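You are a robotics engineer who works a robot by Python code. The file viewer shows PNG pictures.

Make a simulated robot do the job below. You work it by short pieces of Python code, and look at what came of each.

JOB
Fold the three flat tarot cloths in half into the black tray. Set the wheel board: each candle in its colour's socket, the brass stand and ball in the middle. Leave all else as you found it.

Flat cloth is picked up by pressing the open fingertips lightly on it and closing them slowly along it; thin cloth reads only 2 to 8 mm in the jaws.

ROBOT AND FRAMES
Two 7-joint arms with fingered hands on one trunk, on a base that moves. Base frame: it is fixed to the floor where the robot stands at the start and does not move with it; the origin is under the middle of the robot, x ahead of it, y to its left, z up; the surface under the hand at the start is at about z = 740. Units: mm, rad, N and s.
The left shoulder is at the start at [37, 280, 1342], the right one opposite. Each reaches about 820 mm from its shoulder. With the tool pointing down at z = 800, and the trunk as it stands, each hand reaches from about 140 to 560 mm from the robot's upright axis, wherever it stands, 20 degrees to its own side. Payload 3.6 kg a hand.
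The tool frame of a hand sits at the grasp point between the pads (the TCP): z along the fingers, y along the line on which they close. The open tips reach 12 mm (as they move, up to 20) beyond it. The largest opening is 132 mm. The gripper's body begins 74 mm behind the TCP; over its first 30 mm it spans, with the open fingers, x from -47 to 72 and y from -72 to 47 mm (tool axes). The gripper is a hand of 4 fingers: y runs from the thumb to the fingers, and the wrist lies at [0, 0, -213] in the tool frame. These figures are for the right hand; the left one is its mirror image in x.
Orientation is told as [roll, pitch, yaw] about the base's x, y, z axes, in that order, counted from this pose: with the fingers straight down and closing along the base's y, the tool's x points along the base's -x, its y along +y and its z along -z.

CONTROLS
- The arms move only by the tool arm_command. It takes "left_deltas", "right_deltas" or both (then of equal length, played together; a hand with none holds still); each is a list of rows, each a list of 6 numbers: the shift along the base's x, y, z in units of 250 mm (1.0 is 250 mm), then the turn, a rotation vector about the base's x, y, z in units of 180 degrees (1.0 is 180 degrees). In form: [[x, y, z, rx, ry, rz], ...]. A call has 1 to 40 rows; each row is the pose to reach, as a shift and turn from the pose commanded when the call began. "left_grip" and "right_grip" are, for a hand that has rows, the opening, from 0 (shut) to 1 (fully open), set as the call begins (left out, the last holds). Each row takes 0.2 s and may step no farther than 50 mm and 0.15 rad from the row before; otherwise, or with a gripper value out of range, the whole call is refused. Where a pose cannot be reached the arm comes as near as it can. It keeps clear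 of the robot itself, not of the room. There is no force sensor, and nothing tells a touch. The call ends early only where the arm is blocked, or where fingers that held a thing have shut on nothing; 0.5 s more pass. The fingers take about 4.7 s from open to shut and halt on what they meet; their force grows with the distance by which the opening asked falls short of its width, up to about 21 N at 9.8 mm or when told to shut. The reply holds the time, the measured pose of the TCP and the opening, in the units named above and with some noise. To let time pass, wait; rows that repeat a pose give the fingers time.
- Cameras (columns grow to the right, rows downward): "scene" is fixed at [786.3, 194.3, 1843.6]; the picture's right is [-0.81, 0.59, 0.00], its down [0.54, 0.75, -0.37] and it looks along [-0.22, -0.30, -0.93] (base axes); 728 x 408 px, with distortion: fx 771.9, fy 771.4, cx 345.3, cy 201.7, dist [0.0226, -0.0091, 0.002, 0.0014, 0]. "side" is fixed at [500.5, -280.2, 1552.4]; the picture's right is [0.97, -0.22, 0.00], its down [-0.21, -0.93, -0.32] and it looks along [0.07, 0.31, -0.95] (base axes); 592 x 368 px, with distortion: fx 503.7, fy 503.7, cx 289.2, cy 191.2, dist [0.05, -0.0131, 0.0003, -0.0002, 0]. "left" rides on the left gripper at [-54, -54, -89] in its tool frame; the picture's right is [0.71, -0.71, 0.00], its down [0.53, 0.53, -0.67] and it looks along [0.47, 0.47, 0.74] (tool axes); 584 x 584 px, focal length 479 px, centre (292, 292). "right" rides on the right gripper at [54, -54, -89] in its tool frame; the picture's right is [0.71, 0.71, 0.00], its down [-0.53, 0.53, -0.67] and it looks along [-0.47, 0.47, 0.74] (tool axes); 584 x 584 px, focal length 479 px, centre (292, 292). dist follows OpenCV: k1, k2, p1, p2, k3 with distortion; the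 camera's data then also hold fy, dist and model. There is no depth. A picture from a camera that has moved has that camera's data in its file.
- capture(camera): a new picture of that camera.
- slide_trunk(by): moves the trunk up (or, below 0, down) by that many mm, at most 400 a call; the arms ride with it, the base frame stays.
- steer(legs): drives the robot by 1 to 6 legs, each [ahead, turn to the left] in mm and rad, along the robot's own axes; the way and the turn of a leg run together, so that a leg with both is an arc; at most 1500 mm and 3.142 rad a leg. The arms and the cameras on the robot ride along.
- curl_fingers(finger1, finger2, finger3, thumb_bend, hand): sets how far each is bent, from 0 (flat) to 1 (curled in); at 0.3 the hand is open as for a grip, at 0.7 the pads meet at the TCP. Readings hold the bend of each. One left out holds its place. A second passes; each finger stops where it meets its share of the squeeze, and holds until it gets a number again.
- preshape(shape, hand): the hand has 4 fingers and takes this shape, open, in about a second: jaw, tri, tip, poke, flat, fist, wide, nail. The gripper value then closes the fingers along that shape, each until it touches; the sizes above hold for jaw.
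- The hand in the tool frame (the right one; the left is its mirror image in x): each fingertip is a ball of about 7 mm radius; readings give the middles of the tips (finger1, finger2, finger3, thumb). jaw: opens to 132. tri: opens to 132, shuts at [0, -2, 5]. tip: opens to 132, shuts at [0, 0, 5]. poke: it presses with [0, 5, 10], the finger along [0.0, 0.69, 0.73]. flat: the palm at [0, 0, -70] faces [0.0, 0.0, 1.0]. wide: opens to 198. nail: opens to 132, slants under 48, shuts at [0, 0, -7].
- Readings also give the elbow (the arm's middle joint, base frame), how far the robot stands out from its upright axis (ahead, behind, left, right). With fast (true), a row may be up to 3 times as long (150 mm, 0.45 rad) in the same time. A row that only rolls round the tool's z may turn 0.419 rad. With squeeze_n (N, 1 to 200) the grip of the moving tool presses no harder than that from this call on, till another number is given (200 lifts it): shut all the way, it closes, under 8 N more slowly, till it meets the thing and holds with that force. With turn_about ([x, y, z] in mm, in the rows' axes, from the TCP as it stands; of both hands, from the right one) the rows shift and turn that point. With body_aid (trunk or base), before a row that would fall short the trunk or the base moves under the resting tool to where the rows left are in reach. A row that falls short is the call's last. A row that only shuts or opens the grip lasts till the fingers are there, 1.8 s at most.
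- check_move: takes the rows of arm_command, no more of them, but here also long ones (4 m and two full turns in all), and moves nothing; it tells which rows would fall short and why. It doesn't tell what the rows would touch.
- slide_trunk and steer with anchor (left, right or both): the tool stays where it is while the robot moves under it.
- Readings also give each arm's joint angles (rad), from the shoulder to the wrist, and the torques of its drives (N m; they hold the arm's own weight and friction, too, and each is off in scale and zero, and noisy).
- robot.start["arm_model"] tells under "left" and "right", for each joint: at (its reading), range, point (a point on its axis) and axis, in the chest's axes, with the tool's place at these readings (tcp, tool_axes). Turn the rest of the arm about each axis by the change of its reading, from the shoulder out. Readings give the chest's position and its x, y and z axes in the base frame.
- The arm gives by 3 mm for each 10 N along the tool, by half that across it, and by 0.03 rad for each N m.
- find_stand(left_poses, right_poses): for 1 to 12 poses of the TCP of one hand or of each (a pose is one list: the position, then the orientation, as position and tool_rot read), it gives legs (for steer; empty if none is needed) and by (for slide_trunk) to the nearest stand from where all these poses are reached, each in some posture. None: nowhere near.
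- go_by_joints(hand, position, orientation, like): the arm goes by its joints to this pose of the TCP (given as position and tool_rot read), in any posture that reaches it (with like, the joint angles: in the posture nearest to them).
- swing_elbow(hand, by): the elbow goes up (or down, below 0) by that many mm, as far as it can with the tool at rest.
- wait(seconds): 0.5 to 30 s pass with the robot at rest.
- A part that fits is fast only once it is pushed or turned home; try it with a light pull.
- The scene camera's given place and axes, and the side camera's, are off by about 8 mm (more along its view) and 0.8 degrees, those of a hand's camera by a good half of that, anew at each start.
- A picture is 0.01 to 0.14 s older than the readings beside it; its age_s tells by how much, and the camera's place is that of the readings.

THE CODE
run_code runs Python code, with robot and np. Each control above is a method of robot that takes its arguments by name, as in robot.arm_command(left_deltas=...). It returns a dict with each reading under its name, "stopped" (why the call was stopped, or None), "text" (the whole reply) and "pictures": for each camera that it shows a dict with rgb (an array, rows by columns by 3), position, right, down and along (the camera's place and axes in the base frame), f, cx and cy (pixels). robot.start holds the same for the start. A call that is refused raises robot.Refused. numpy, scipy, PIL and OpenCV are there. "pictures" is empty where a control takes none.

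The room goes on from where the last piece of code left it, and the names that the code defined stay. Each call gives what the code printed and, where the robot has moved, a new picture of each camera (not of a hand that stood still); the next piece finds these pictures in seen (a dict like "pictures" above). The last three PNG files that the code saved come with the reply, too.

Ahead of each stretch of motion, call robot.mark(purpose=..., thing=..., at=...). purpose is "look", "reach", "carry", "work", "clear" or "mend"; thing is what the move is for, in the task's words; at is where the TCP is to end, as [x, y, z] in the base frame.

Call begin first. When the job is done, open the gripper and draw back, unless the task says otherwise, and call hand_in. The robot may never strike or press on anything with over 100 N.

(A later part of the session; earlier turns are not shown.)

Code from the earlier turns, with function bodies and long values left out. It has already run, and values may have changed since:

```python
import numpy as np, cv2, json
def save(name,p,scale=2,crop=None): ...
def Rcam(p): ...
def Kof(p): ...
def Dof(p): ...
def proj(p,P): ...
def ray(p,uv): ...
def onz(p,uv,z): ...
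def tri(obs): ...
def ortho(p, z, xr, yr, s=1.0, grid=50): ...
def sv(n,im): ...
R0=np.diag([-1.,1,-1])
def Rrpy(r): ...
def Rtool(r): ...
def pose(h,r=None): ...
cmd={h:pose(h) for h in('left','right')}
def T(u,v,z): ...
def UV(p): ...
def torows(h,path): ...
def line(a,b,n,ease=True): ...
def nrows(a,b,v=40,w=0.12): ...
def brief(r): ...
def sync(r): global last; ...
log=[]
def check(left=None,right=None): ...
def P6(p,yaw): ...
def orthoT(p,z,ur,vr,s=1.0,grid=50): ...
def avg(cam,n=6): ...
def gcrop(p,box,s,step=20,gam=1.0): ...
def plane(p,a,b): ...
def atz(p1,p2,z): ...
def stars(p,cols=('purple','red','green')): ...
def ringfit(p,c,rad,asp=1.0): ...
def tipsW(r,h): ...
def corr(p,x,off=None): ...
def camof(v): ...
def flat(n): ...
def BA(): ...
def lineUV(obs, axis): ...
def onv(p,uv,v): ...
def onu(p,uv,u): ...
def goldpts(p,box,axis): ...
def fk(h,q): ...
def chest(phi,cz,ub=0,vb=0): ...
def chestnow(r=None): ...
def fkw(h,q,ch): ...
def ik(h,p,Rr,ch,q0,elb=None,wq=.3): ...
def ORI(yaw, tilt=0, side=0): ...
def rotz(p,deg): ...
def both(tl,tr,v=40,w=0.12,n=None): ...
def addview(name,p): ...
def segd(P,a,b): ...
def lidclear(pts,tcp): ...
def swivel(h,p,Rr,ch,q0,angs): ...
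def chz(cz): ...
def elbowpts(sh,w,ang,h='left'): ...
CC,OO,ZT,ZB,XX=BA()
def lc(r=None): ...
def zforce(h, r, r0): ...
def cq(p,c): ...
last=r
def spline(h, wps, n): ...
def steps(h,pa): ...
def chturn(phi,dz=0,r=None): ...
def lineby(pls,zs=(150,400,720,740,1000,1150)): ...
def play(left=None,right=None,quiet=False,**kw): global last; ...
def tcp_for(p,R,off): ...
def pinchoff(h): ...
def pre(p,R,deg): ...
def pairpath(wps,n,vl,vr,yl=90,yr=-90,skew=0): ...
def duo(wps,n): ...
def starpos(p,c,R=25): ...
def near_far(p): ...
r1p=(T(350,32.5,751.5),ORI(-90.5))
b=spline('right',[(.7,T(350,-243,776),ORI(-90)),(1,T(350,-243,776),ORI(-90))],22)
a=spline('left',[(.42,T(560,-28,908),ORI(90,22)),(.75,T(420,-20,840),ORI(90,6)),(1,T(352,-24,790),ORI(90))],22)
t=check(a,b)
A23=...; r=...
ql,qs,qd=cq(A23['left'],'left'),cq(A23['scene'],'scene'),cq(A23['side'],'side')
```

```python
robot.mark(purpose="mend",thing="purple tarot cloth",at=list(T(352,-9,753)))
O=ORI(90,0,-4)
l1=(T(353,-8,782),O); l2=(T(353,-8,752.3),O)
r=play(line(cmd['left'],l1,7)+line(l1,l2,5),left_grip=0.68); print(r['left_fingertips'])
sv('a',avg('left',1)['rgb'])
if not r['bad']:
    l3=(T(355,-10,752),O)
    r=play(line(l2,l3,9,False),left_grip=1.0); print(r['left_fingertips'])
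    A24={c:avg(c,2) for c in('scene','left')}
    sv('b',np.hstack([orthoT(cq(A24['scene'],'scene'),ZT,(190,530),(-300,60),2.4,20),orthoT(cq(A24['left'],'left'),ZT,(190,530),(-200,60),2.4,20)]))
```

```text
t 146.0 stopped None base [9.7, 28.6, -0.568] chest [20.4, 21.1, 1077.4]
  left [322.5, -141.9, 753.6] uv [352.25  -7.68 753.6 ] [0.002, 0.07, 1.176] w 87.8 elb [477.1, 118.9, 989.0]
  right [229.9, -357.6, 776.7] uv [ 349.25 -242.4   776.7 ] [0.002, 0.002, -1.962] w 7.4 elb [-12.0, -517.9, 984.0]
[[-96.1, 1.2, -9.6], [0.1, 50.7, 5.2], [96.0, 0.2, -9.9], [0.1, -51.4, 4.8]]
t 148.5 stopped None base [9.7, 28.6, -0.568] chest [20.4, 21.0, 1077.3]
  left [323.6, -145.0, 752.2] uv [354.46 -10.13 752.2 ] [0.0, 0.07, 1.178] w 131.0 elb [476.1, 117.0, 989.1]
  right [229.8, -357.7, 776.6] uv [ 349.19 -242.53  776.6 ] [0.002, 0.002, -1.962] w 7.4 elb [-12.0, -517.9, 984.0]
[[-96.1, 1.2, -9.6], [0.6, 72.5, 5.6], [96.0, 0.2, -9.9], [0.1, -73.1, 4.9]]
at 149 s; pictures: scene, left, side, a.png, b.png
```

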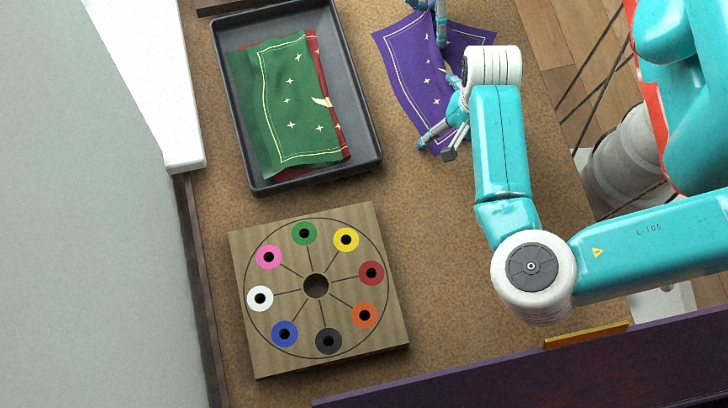

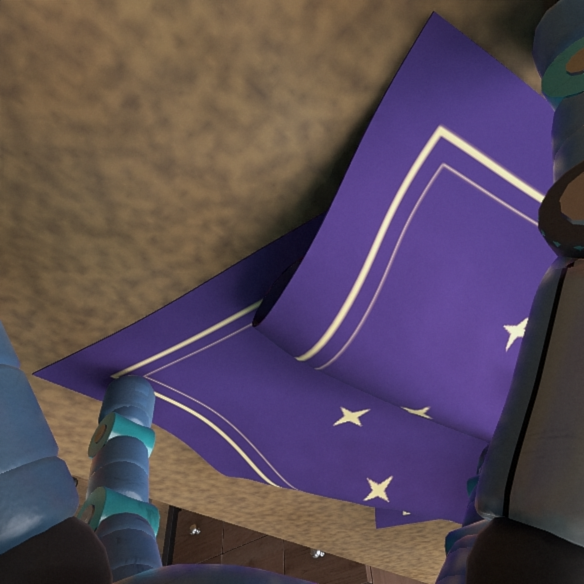

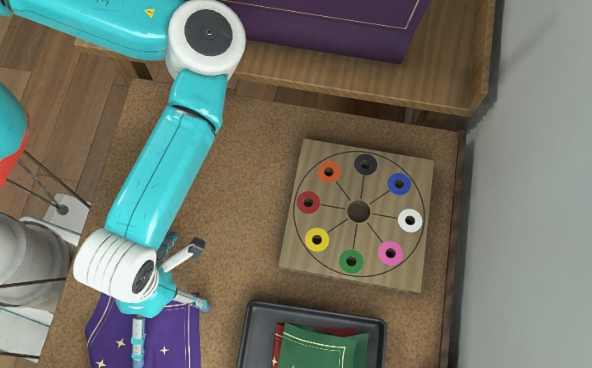

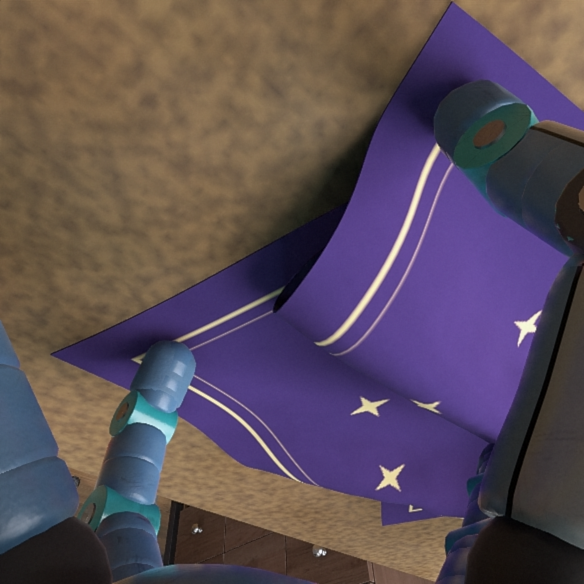

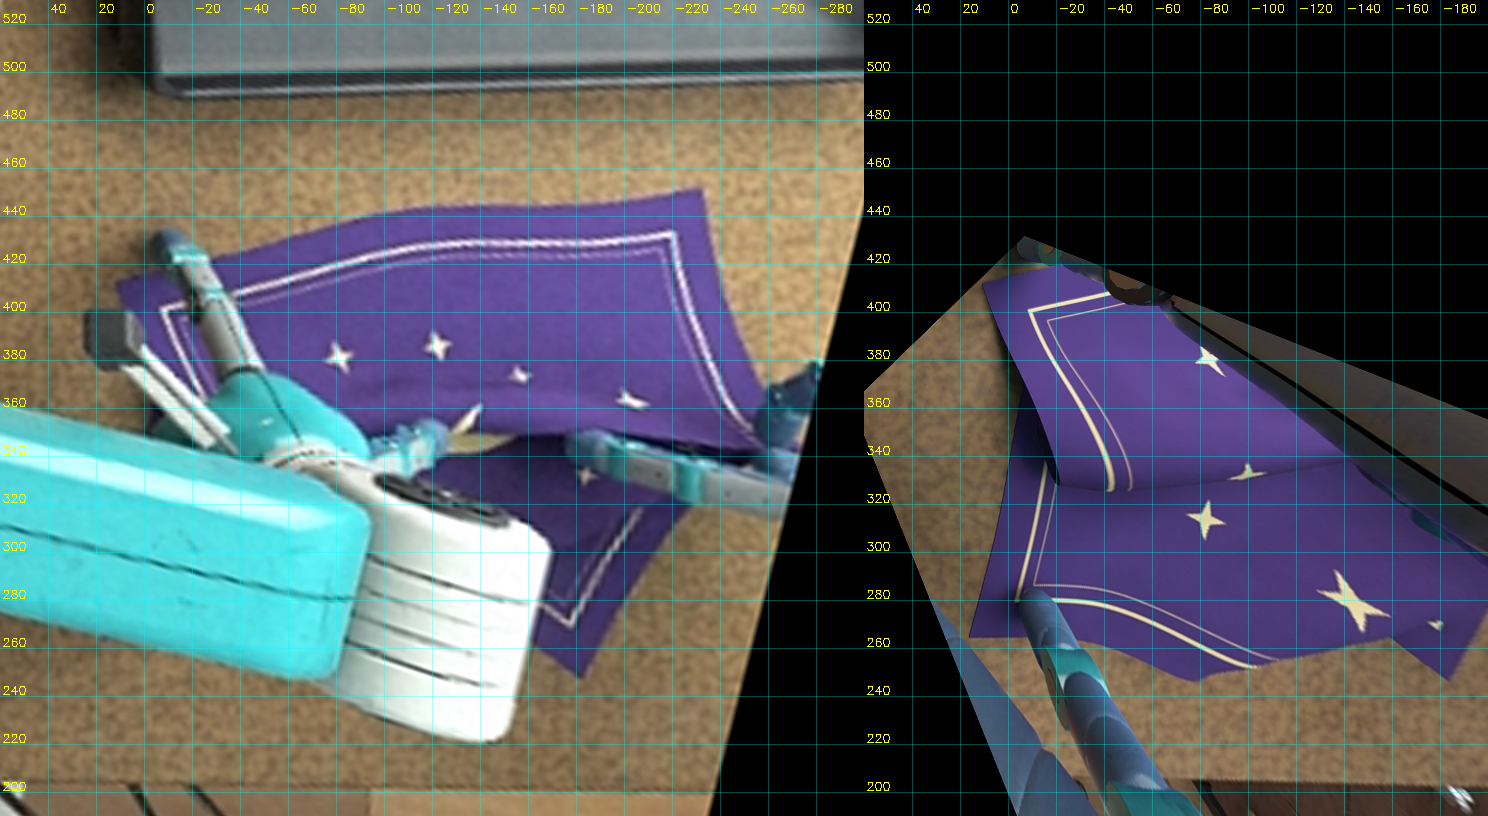

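```python
def tiptcp(h,i,p,R): return np.array(p)-R.as_matrix()@R0@np.array(last[h+'_fingertips'][i])
O1=ORI(90,-4,-4)
pa=spline('left',[(.35,T(345,-10,770),ORI(90,-2,-4)),(.7,tiptcp('left',3,T(398,-12,760),O1),O1),(1,tiptcp('left',3,T(398,-12,746),O1),O1)],9)
pa+=line(pa[-1],(tiptcp('left',3,T(462,-18,746),O1),O1),8)
t=check(pa); print(t)
if t.startswith('every'):
    r=play(pa); lc()
    A24={c:avg(c,2) for c in('scene','left')}
    sv('b',np.hstack([orthoT(cq(A24['scene'],'scene'),ZT,(190,530),(-300,60),2.4,20),orthoT(cq(A24['left'],'left'),ZT,(190,530),(-200,60),2.4,20)]))
    print(UV(cmd['left'][0]))
```

```text
every row is in reach
left fingertips at the last pose, as now bent (base frame): [[390.0, -77.0, 758.0], [285.0, -138.0, 756.0], [317.0, -254.0, 773.0], [420.0, -194.0, 746.0]]
t 152.4 stopped None base [9.7, 28.6, -0.568] chest [20.3, 21.1, 1077.3]
  left [352.3, -165.3, 757.3] uv [388.74 -17.9  757.3 ] [0.065, 0.072, 1.183] w 131.0 elb [475.9, 113.0, 993.9]
  right [229.8, -357.6, 776.6] uv [ 349.16 -242.44  776.6 ] [0.002, 0.002, -1.962] w 7.4 elb [-12.0, -517.9, 984.0]
  lid clear 46 elbow uv [396. 286. 994.] swivel 9 q [1.262, 0.452, -1.292, 1.698, -1.827, 1.447, 1.646]
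[389.42 -17.56 755.97]
at 153 s; pictures: scene, left, side, b.png
```

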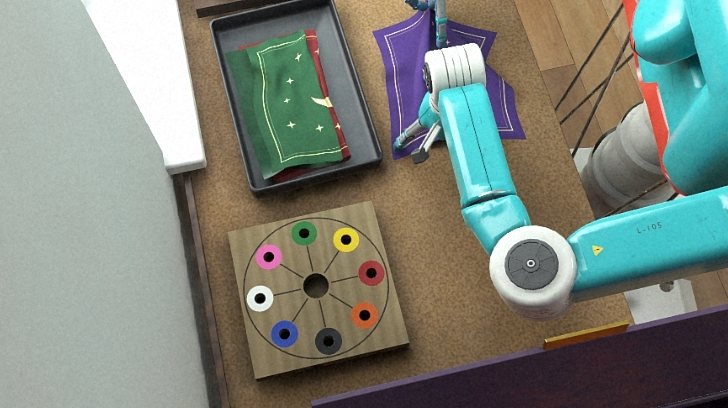

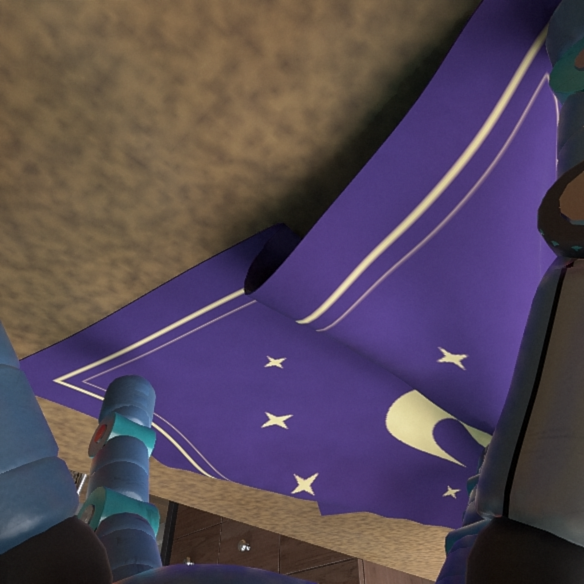

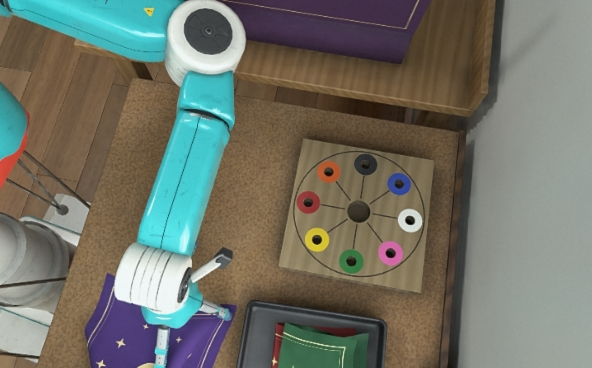

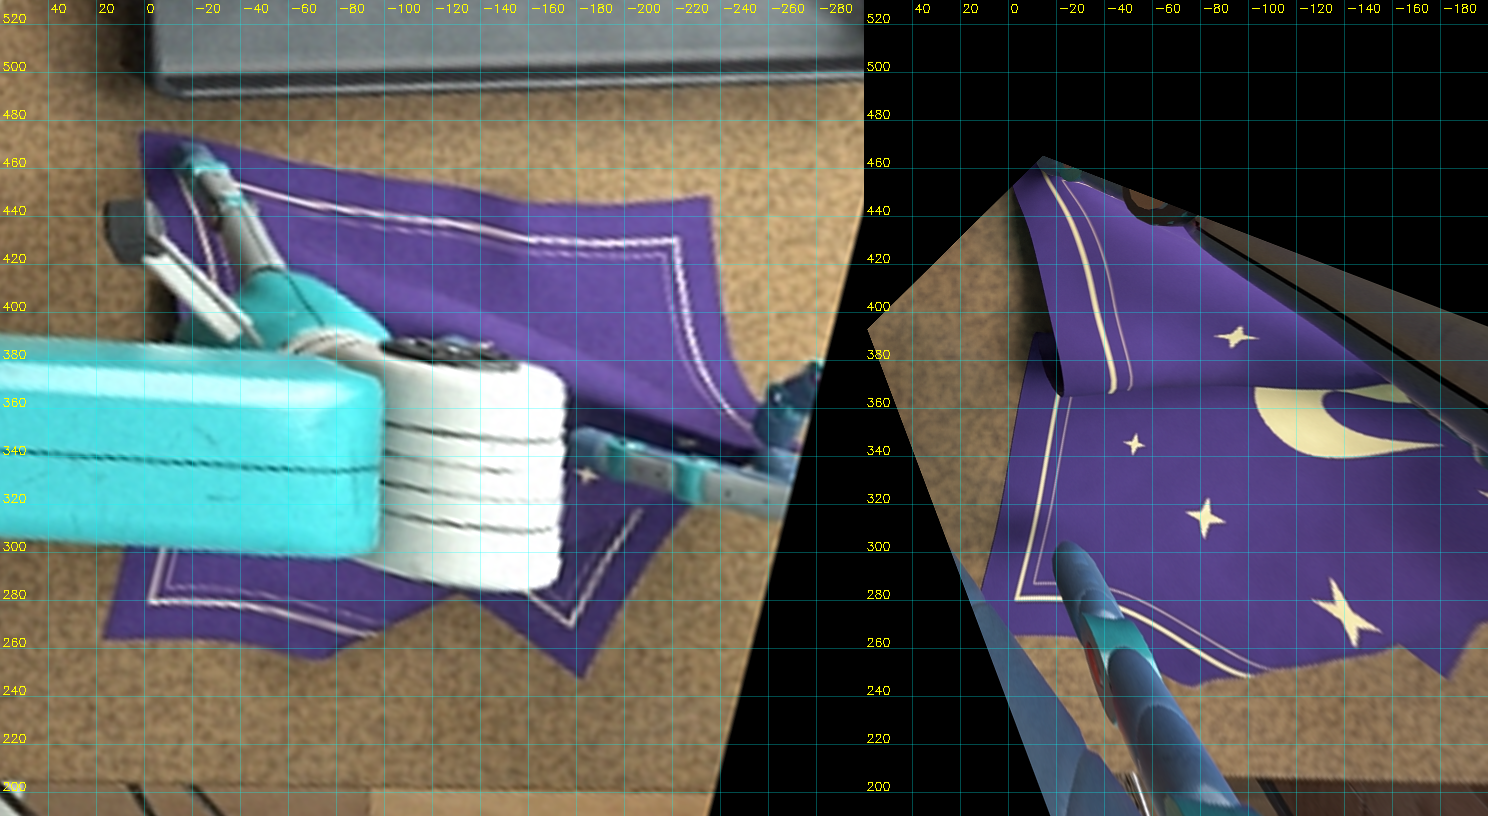

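```python
O2=ORI(90,4,-4)
pa=spline('left',[(.35,T(385,-14,772),ORI(90,-1,-4)),(.72,tiptcp('left',1,T(284,-4,760),O2),O2),(1,tiptcp('left',1,T(284,-4,745.5),O2),O2)],9)
pa+=line(pa[-1],(tiptcp('left',1,T(241,-7,745.5),O2),O2),6)
pa+=line(pa[-1],(T(335,-16,778),ORI(90,1,-3)),4)
t=check(pa); print(t)
if t.startswith('every'):
    r=play(pa); lc()
    A24={c:avg(c,2) for c in('scene','left')}
    sv('b',np.hstack([orthoT(cq(A24['scene'],'scene'),ZT,(190,530),(-300,60),2.4,20),orthoT(cq(A24['left'],'left'),ZT,(190,530),(-200,60),2.4,20)]))
```

```text
every row is in reach
left fingertips at the last pose, as now bent (base frame): [[340.0, -54.0, 782.0], [236.0, -116.0, 772.0], [266.0, -231.0, 793.0], [372.0, -172.0, 776.0]]
t 156.8 stopped None base [9.7, 28.6, -0.568] chest [20.5, 21.0, 1077.5]
  left [302.9, -143.2, 778.8] uv [334.64 -16.38 778.8 ] [-0.019, 0.058, 1.176] w 131.4 elb [474.1, 103.1, 1002.0]
  right [229.9, -357.8, 776.5] uv [ 349.32 -242.59  776.5 ] [0.002, 0.002, -1.962] w 7.4 elb [-12.0, -517.9, 984.0]
  lid clear 47 elbow uv [ 398.  277. 1002.] swivel 9 q [1.295, 0.433, -1.325, 1.93, -1.908, 1.522, 1.908]
at 157 s; pictures: scene, left, side, b.png
```

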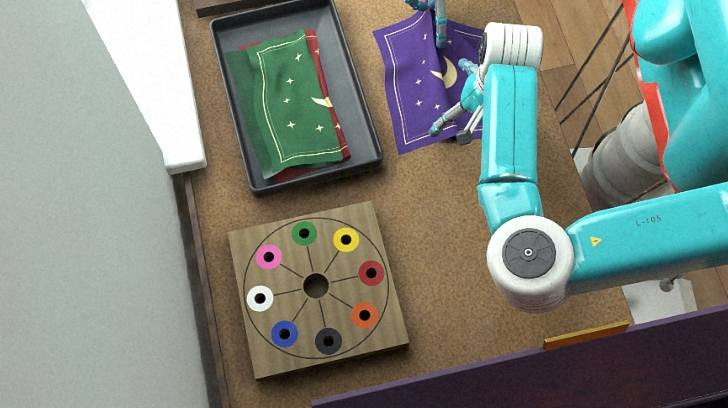

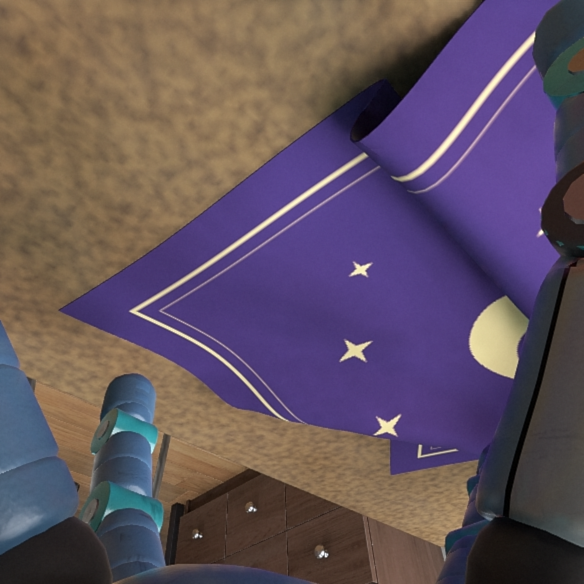

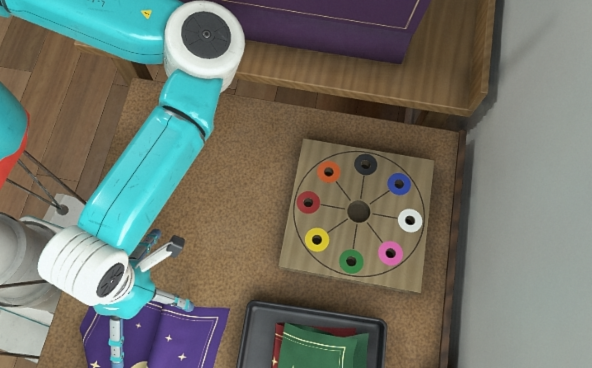

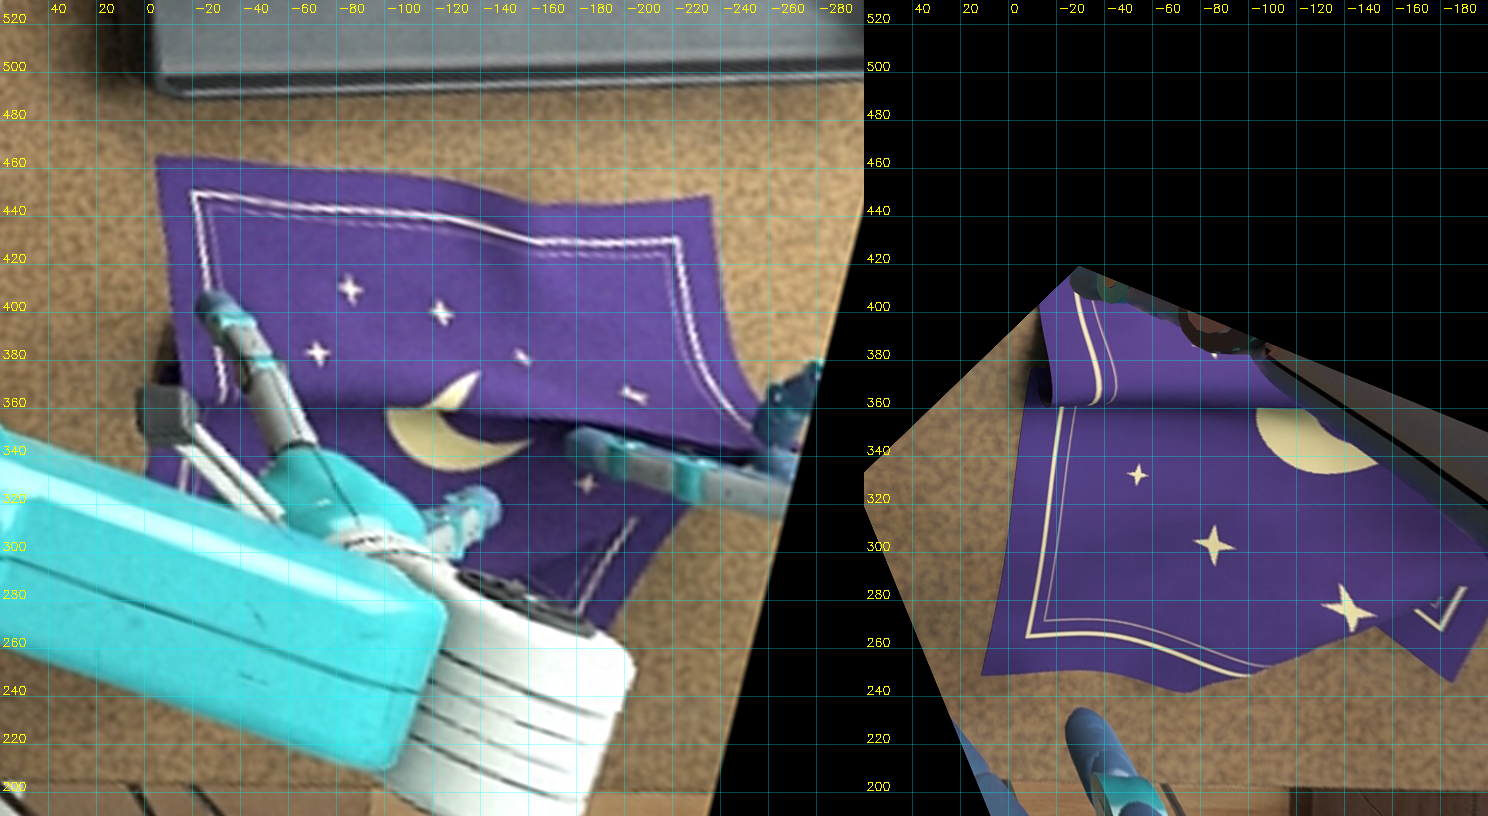

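```python
O=ORI(88,0.8,-4)
l1=(T(367,-24,776),O); l2=(T(367,-24,749.5),O)
r=play(line(cmd['left'],l1,9)+line(l1,l2,5),left_grip=0.58); print(r['left_fingertips'])
sv('a',avg('left',1)['rgb'])
if not r['bad']:
    l3=(T(361,-24,749),O)
    r=play(line(l2,l3,9,False),left_grip=0.93); print(r['left_fingertips'])
    A24={c:avg(c,2) for c in('scene','left')}
    sv('b',np.hstack([orthoT(cq(A24['scene'],'scene'),ZT,(190,530),(-300,60),2.4,20),orthoT(cq(A24['left'],'left'),ZT,(190,530),(-200,60),2.4,20)]))
```

```text
t 159.8 stopped None base [9.7, 28.6, -0.568] chest [20.0, 21.4, 1077.7]
  left [329.6, -162.7, 753.6] uv [366.77 -24.18 753.6 ] [-0.008, 0.072, 1.139] w 76.8 elb [472.0, 106.1, 992.1]
  right [229.6, -357.5, 776.9] uv [ 348.93 -242.42  776.9 ] [0.003, 0.0, -1.962] w 7.4 elb [-12.0, -517.9, 984.0]
[[-89.1, 0.4, -4.4], [-0.1, 45.3, 4.4], [95.2, -0.2, -7.8], [-0.3, -45.1, 5.8]]
t 162.7 stopped None base [9.7, 28.5, -0.568] chest [20.3, 21.1, 1077.6]
  left [324.6, -160.4, 752.5] uv [361.27 -23.97 752.5 ] [-0.01, 0.068, 1.14] w 122.1 elb [470.8, 105.1, 991.1]
  right [229.8, -357.6, 776.6] uv [ 349.16 -242.44  776.6 ] [0.002, 0.002, -1.962] w 7.4 elb [-12.0, -517.9, 984.0]
[[-88.6, 0.3, -2.8], [-0.2, 67.9, 4.7], [88.7, 0.2, -3.5], [0.1, -66.3, 5.1]]
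at 163 s; pictures: scene, left, side, a.png, b.png
```

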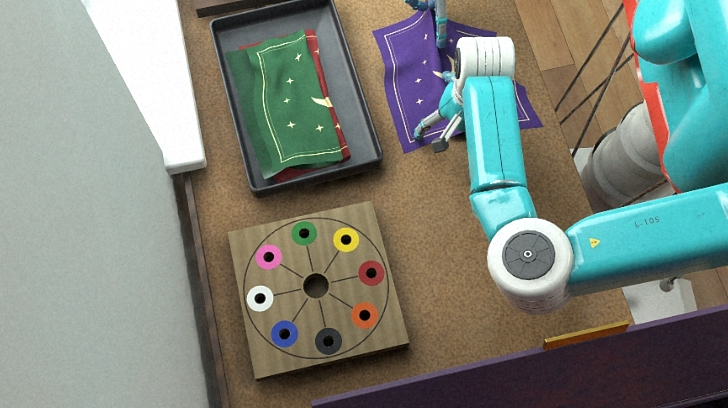

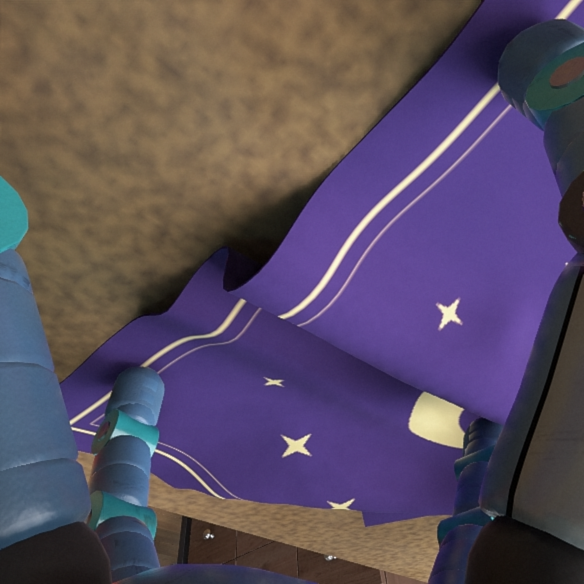

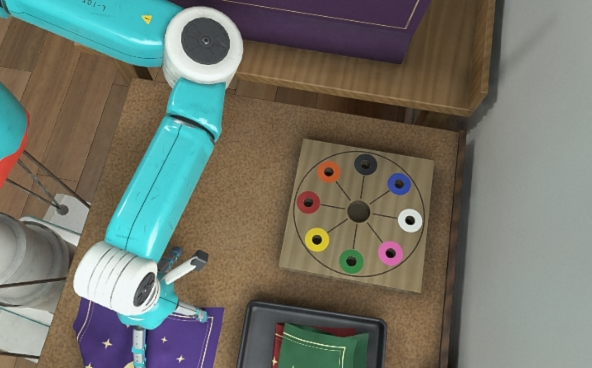

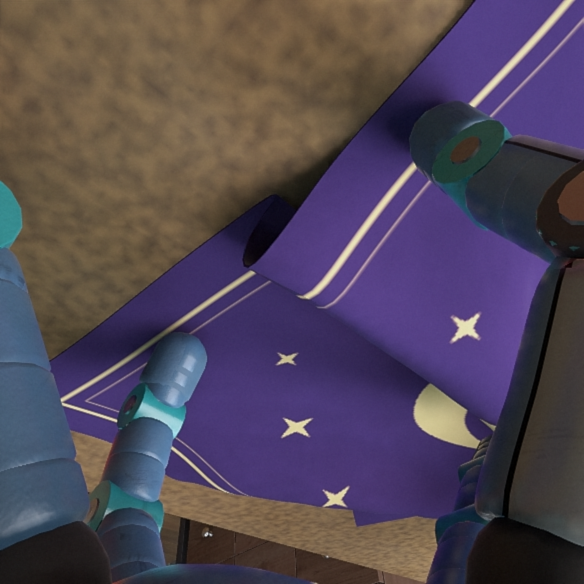

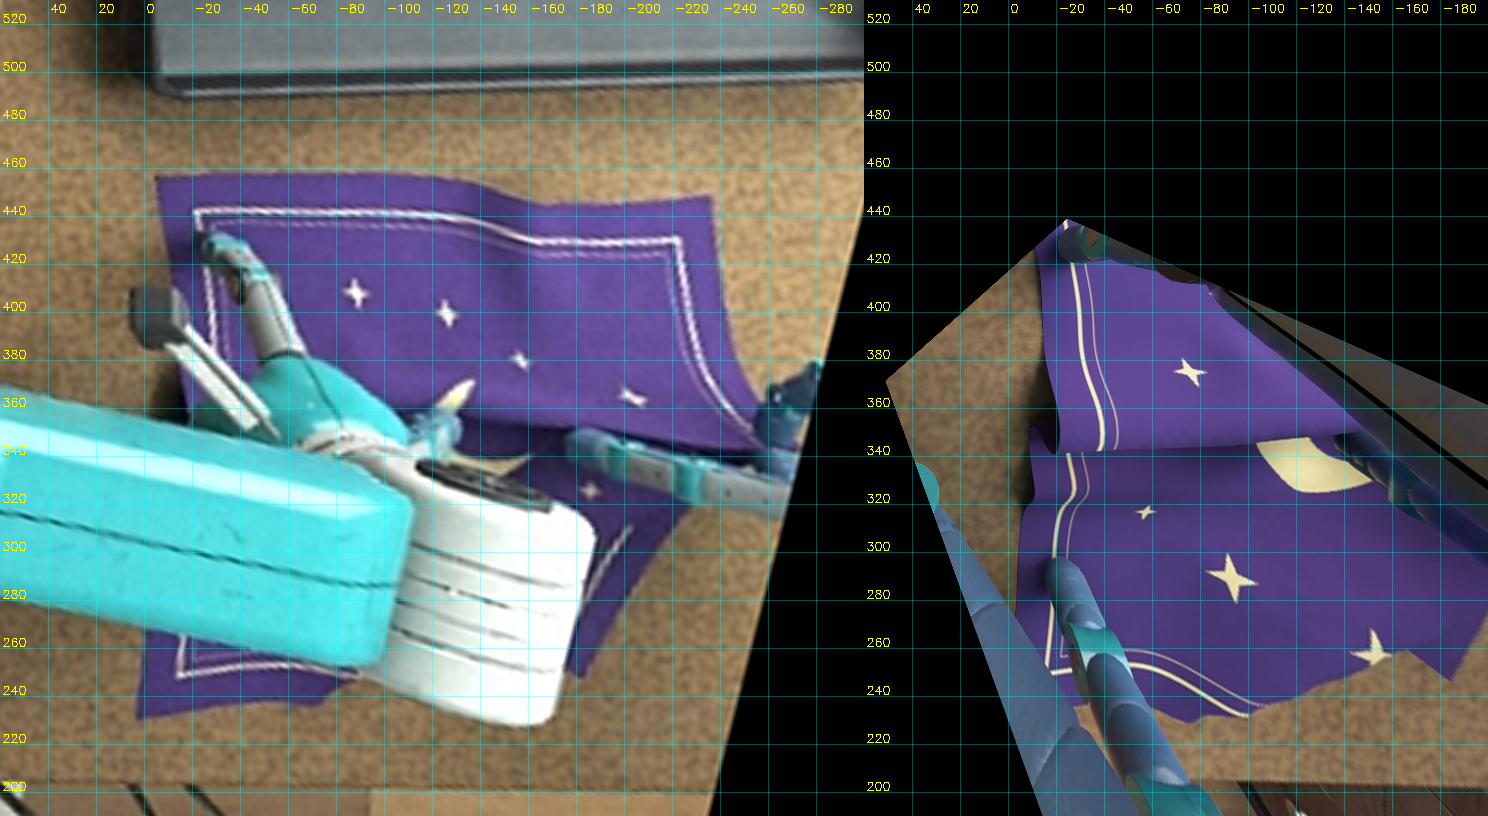

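```python
O1=ORI(88,-4,-4)
tp=UV(tipsW(last,'left')[3]); print(tp)
p1=(tiptcp('left',3,T(tp[0],tp[1],746),O1),O1); p2=(tiptcp('left',3,T(tp[0]+32,tp[1]-2,746),O1),O1)
pa=line(cmd['left'],p1,3)+line(p1,p2,6)
r=play(pa); print(UV(p2[0]))
A24={c:avg(c,2) for c in('scene','left')}
sv('b',np.hstack([orthoT(cq(A24['scene'],'scene'),ZT,(190,530),(-300,60),2.4,20),orthoT(cq(A24['left'],'left'),ZT,(190,530),(-200,60),2.4,20)]))
```

```text
[427.56 -26.9  748.08]
t 164.9 stopped None base [9.7, 28.6, -0.568] chest [20.0, 21.1, 1077.6]
  left [352.6, -174.2, 757.0] uv [392.42 -26.01 757.  ] [0.057, 0.071, 1.143] w 121.7 elb [472.0, 104.0, 994.9]
  right [229.6, -357.6, 776.8] uv [ 348.97 -242.52  776.8 ] [0.003, 0.002, -1.962] w 7.4 elb [-12.0, -517.9, 984.0]
[393.81 -26.14 755.53]
at 165 s; pictures: scene, left, side, b.png
```

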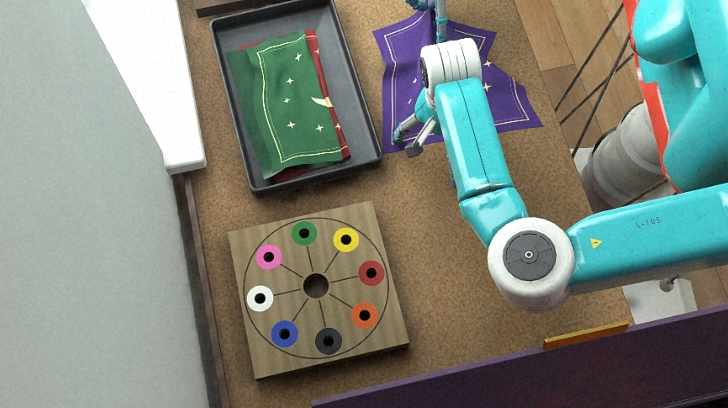

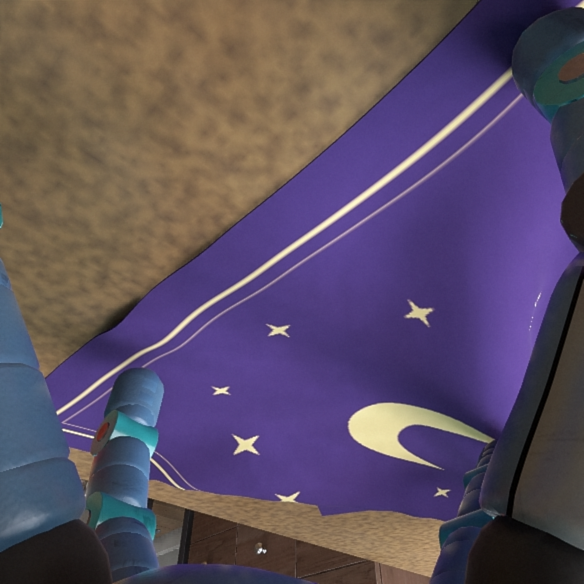

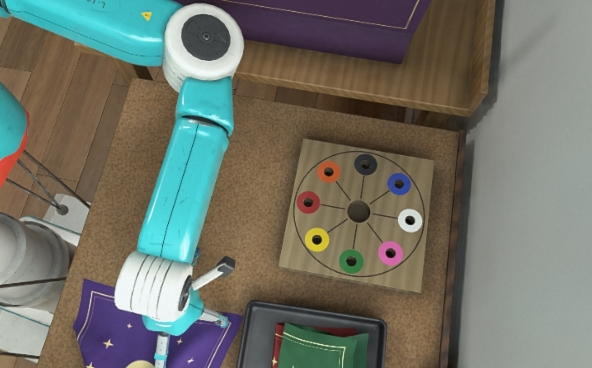

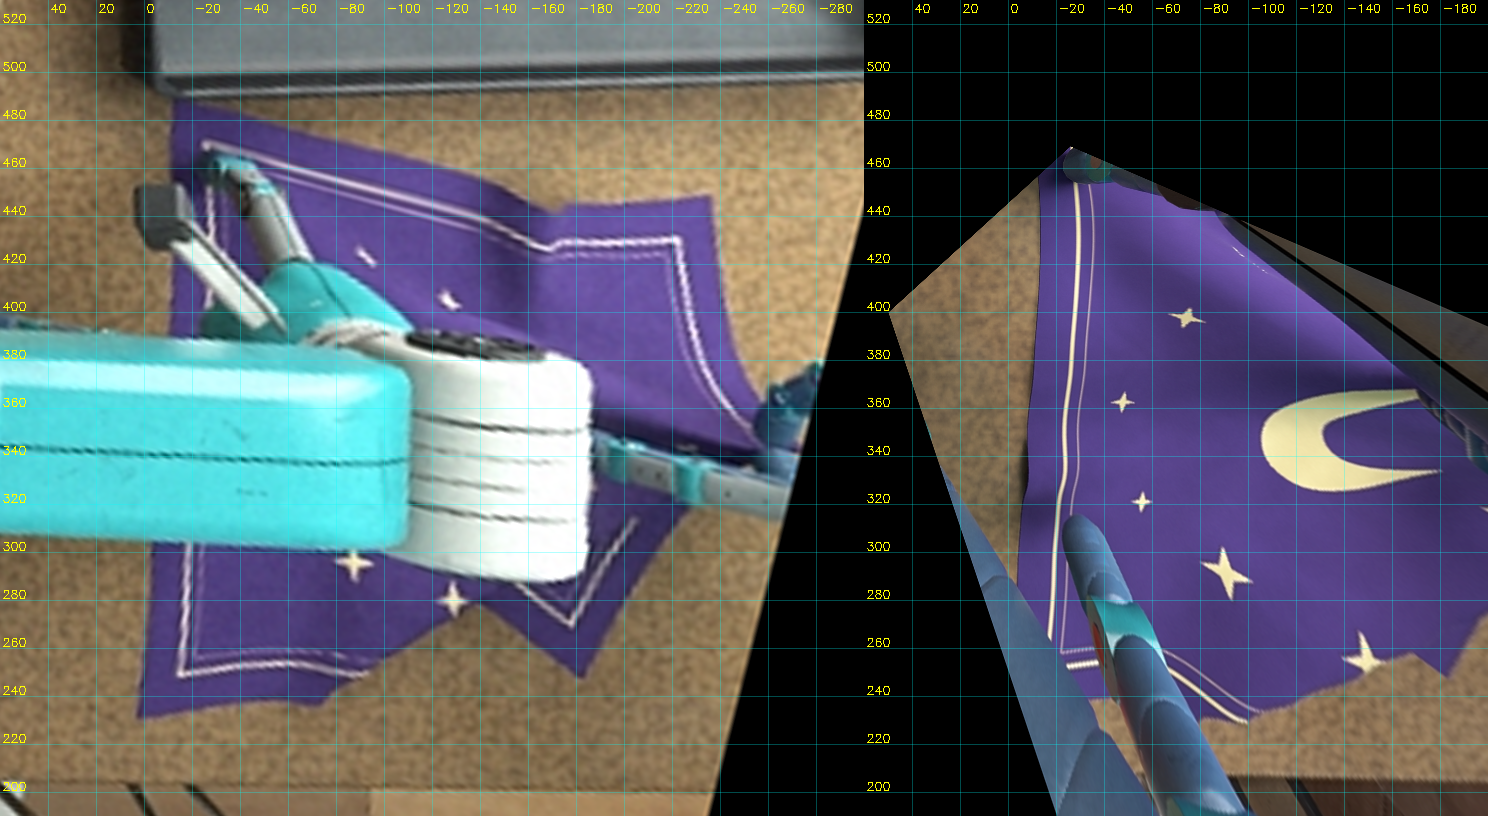

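```python
robot.mark(purpose="work",thing="purple tarot cloth",at=list(T(355,-27,751)))
O=ORI(87,0.5,-3)
l0=(T(385,-26,775),ORI(88,-2,-4)); l1=(T(355,-27,772),O); l2=(T(355,-27,751.7),O)
r=play(line(cmd['left'],l0,3)+line(l0,l1,11)+line(l1,l2,4),left_grip=0.35); print(r['left_fingertips'])
B0=avg('left',1); sv('a',B0['rgb'])
if not r['bad']:
    l3=(T(355,-27,750.7),O)
    r=play(line(l2,l3,5,False),left_grip=0.15); print(r['left_fingertips'])
    A24={c:avg(c,2) for c in('scene','left')}
    sv('b',np.hstack([orthoT(cq(A24['scene'],'scene'),ZT,(190,530),(-300,60),2.4,20),orthoT(cq(A24['left'],'left'),ZT,(190,530),(-200,60),2.4,20)]))
```

```text
t 168.7 stopped None base [9.7, 28.6, -0.568] chest [20.3, 21.1, 1077.6]
  left [317.8, -160.5, 753.7] uv [355.03 -26.67 753.7 ] [-0.014, 0.054, 1.124] w 46.0 elb [467.8, 97.9, 992.0]
  right [229.8, -357.6, 776.8] uv [ 349.16 -242.44  776.8 ] [0.003, 0.002, -1.962] w 7.4 elb [-12.0, -517.9, 984.0]
[[-92.6, -0.4, -7.0], [-0.3, 28.7, 5.3], [92.2, 0.8, -5.8], [-0.5, -29.6, 5.3]]
t 170.6 stopped None base [9.7, 28.6, -0.568] chest [20.3, 21.0, 1077.6]
  left [317.6, -160.7, 752.4] uv [354.92 -26.93 752.4 ] [-0.016, 0.054, 1.124] w 10.1 elb [467.8, 97.9, 992.0]
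  right [229.7, -357.7, 776.6] uv [ 349.1  -242.57  776.6 ] [0.002, 0.002, -1.962] w 7.4 elb [-12.0, -517.9, 984.0]
[[-84.3, -0.3, -1.2], [0.1, 9.5, 3.3], [86.2, 0.7, -1.5], [0.2, -6.8, 3.3]]
at 171 s; pictures: scene, left, side, a.png, b.png
```

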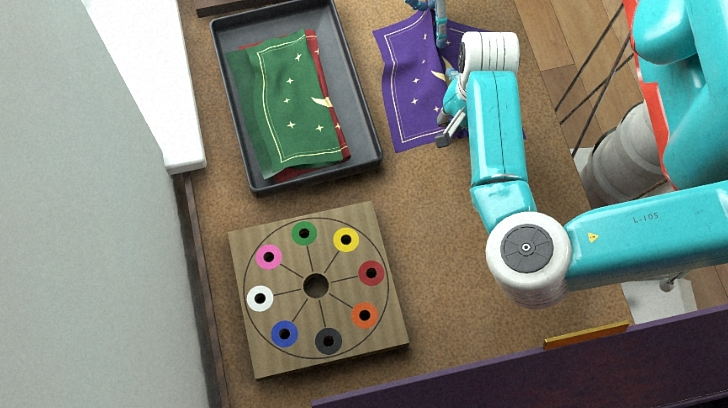

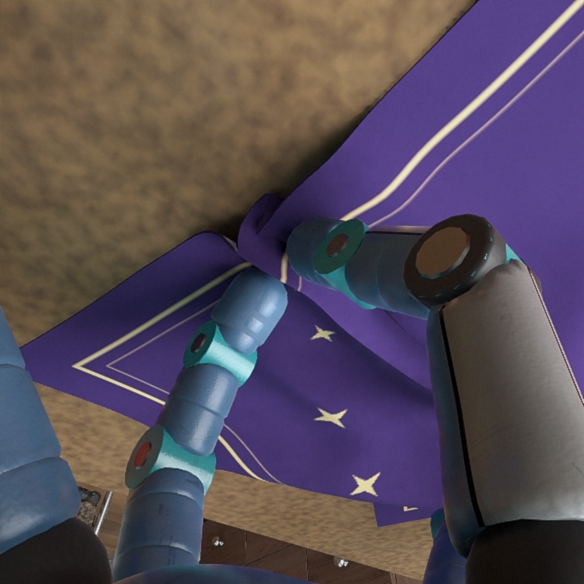

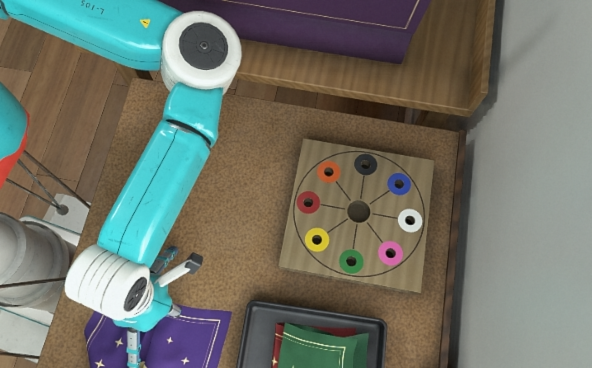

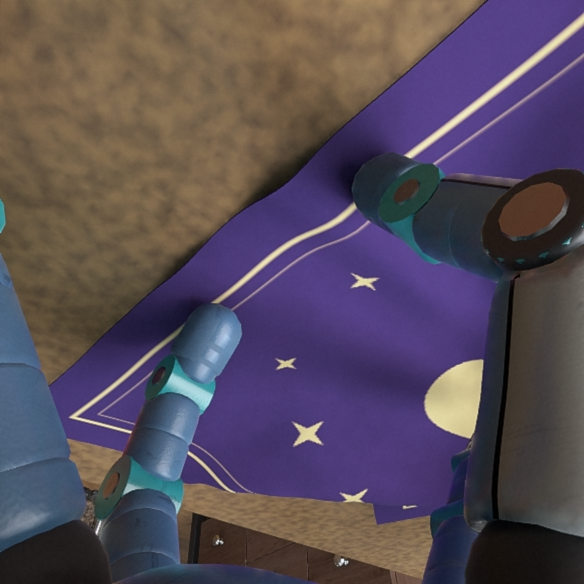

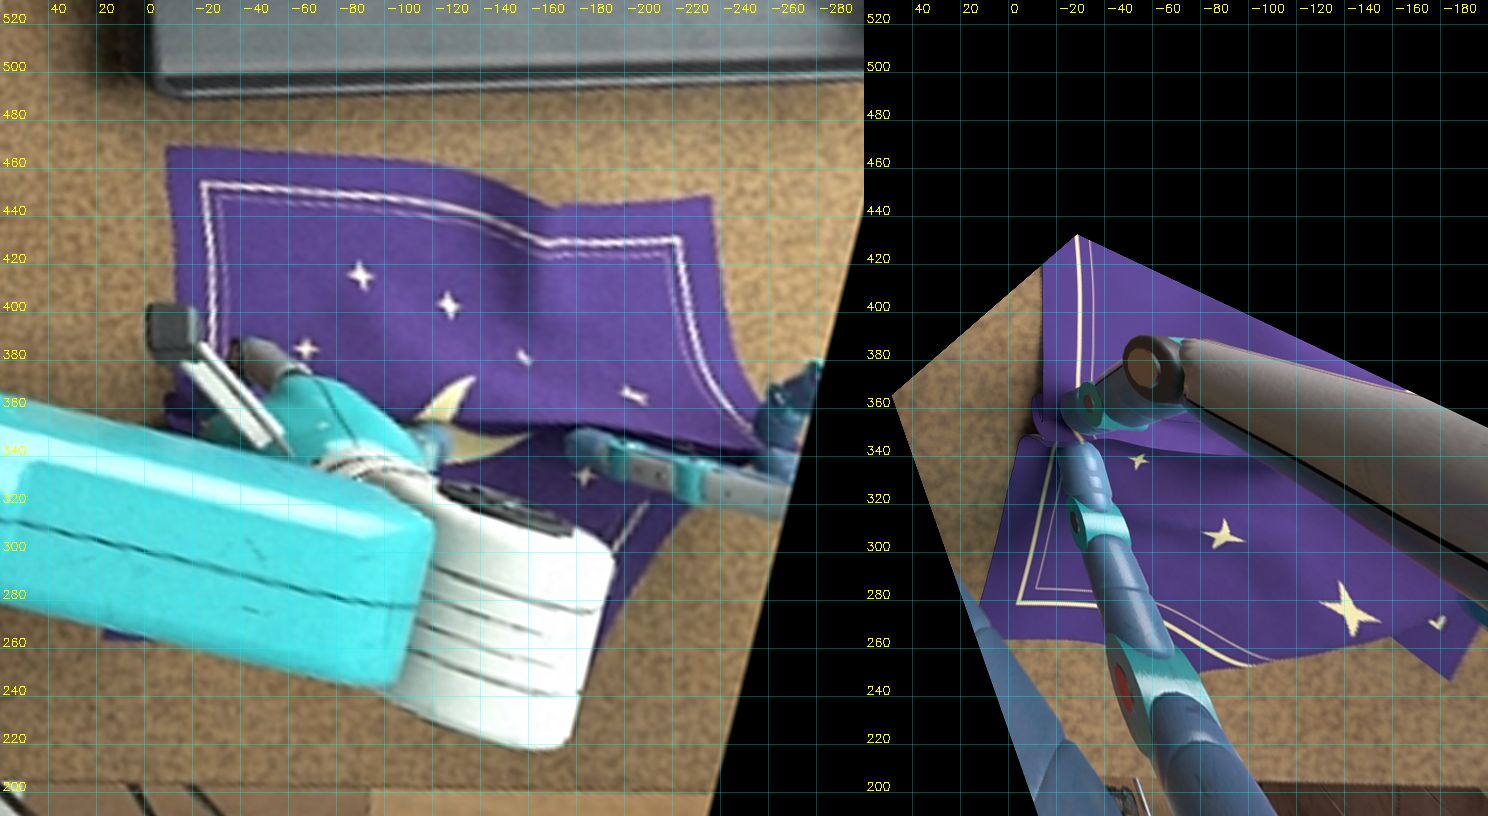

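```python
l3=(T(355,-27,751.5),O); l4=(T(354,-27,779),ORI(90,0,0))
r=play(line(cmd['left'],l3,3),left_grip=0.0,quiet=True); print(r['left_fingertips'],r['left_gripper_width'])
r=play(line(cmd['left'],l4,5)); print(r['left_fingertips'])
```

```text
[[-96.6, 0.4, -8.9], [0.0, 16.4, 4.9], [94.8, -0.2, -8.4], [0.8, -16.2, 5.4]] 18.7
t 178.5 stopped None base [9.7, 28.6, -0.568] chest [20.4, 20.9, 1077.3]
  left [317.1, -160.5, 779.2] uv [354.38 -26.93 779.2 ] [-0.003, -0.002, 1.178] w 19.5 elb [467.0, 86.0, 1008.1]
  right [229.9, -357.8, 776.6] uv [ 349.32 -242.59  776.6 ] [0.002, 0.002, -1.962] w 7.4 elb [-12.0, -517.9, 984.0]
[[-96.6, 0.4, -8.9], [-0.9, 15.3, 5.7], [94.8, -0.2, -8.4], [-0.1, -17.8, 4.7]]
at 179 s; pictures: scene, left, side
```

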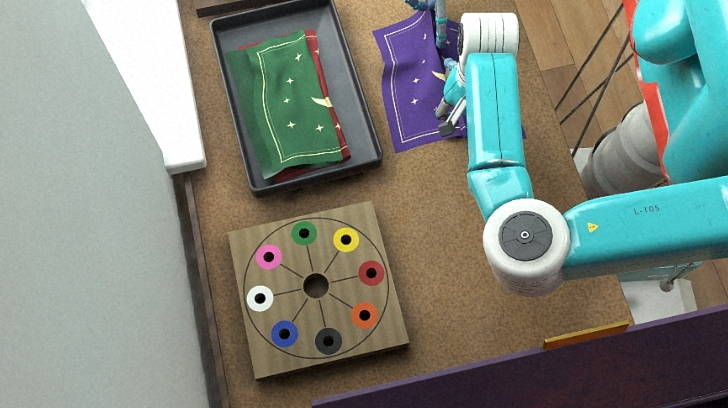

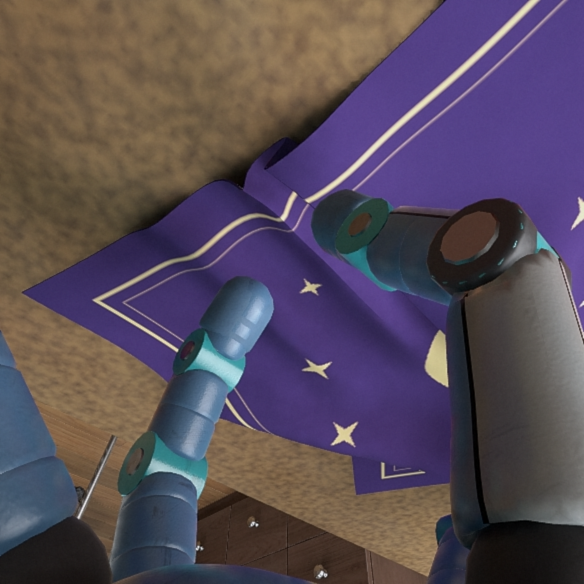

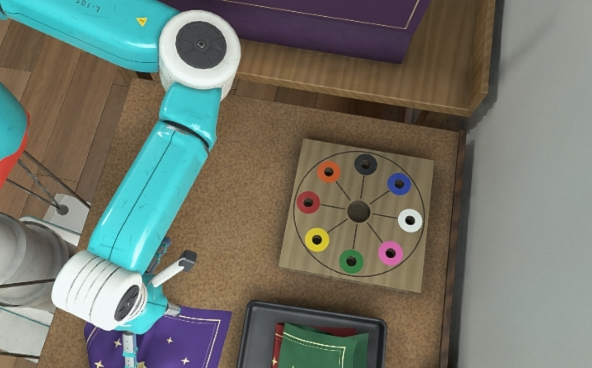

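```python
print([l for l in log[-2]['text'].split('\n') if not l.startswith(('right_','chest','robot x','stands','trunk'))])
q=cq(avg('left',2),'left'); print(UV(onz(q,[(23,292),(290,138),(243,188),(222,181)],ZT)))
robot.mark(purpose="mend",thing="purple tarot cloth",at=list(T(363,-27,751)))
O=ORI(87,0.3,-3)
l1=(T(363,-27,774),O); l2=(T(363,-27,751.7),O)
r=play(line(cmd['left'],l1,3)+line(l1,l2,5),left_grip=0.24); print(r['left_fingertips'])
sv('a',avg('left',1)['rgb'])
if not r['bad']:
    l3=(T(363,-27,750.7),O)
    r=play(line(l2,l3,8,False),left_grip=0.0); print(r['left_fingertips'])
    A24={c:avg(c,2) for c in('scene','left')}
    sv('b',np.hstack([orthoT(cq(A24['scene'],'scene'),ZT,(190,530),(-300,60),2.4,20),orthoT(cq(A24['left'],'left'),ZT,(190,530),(-200,60),2.4,20)]))
```

```text
['t: 177.1', 'left_position: [317.1, -160.7, 754.0]', 'left_tool_rot: [-0.014, 0.054, 1.124]', 'left_gripper_width: 18.7', 'left_shape: tip', 'left_bend: [0.05, 0.64, 0.06, 0.65]', 'left_fingertips: [[-96.6, 0.4, -8.9], [0.0, 16.4, 4.9], [94.8, -0.2, -8.4], [0.8, -16.2, 5.4]]', 'left_joint angles: [1.278, 0.401, -1.351, 1.803, -1.925, 1.47, 1.766]', 'left_joint torques: [10.7, 2.0, 3.71, 1.44, -0.18, -0.14, 0.06]', 'left_elbow: [467.8, 97.9, 992.0]', "left joints allow a turn about the tool's z of: [4.887, -1.571]"]
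[[262.52  15.09 742.62]
 [367.85 -12.09 742.62]
 [347.32 -12.96 742.62]
 [344.79  -7.14 742.62]]
t 182.6 stopped None base [9.7, 28.6, -0.568] chest [20.2, 21.3, 1077.4]
  left [325.0, -163.1, 754.1] uv [362.68 -26.31 754.1 ] [-0.009, 0.056, 1.129] w 32.0 elb [469.0, 100.1, 992.9]
  right [229.7, -357.5, 776.8] uv [ 349.02 -242.38  776.8 ] [0.003, 0.002, -1.962] w 7.4 elb [-12.0, -517.9, 984.0]
[[-96.6, 0.4, -8.9], [-0.5, 21.9, 4.9], [94.8, -0.2, -8.4], [-0.6, -23.3, 5.0]]
t 185.3 stopped None base [9.7, 28.6, -0.568] chest [20.2, 21.1, 1077.3]
  left [324.5, -163.6, 753.1] uv [362.41 -26.97 753.1 ] [-0.007, 0.054, 1.129] w 15.2 elb [469.1, 98.9, 992.0]
  right [229.7, -357.6, 776.6] uv [ 349.06 -242.48  776.6 ] [0.002, 0.002, -1.962] w 7.4 elb [-12.0, -517.9, 984.0]
[[-78.9, 0.1, 1.2], [0.0, 3.0, -0.4], [76.2, 0.2, 3.5], [-0.2, -9.8, 1.5]]
at 185 s; pictures: scene, left, side, a.png, b.png
```

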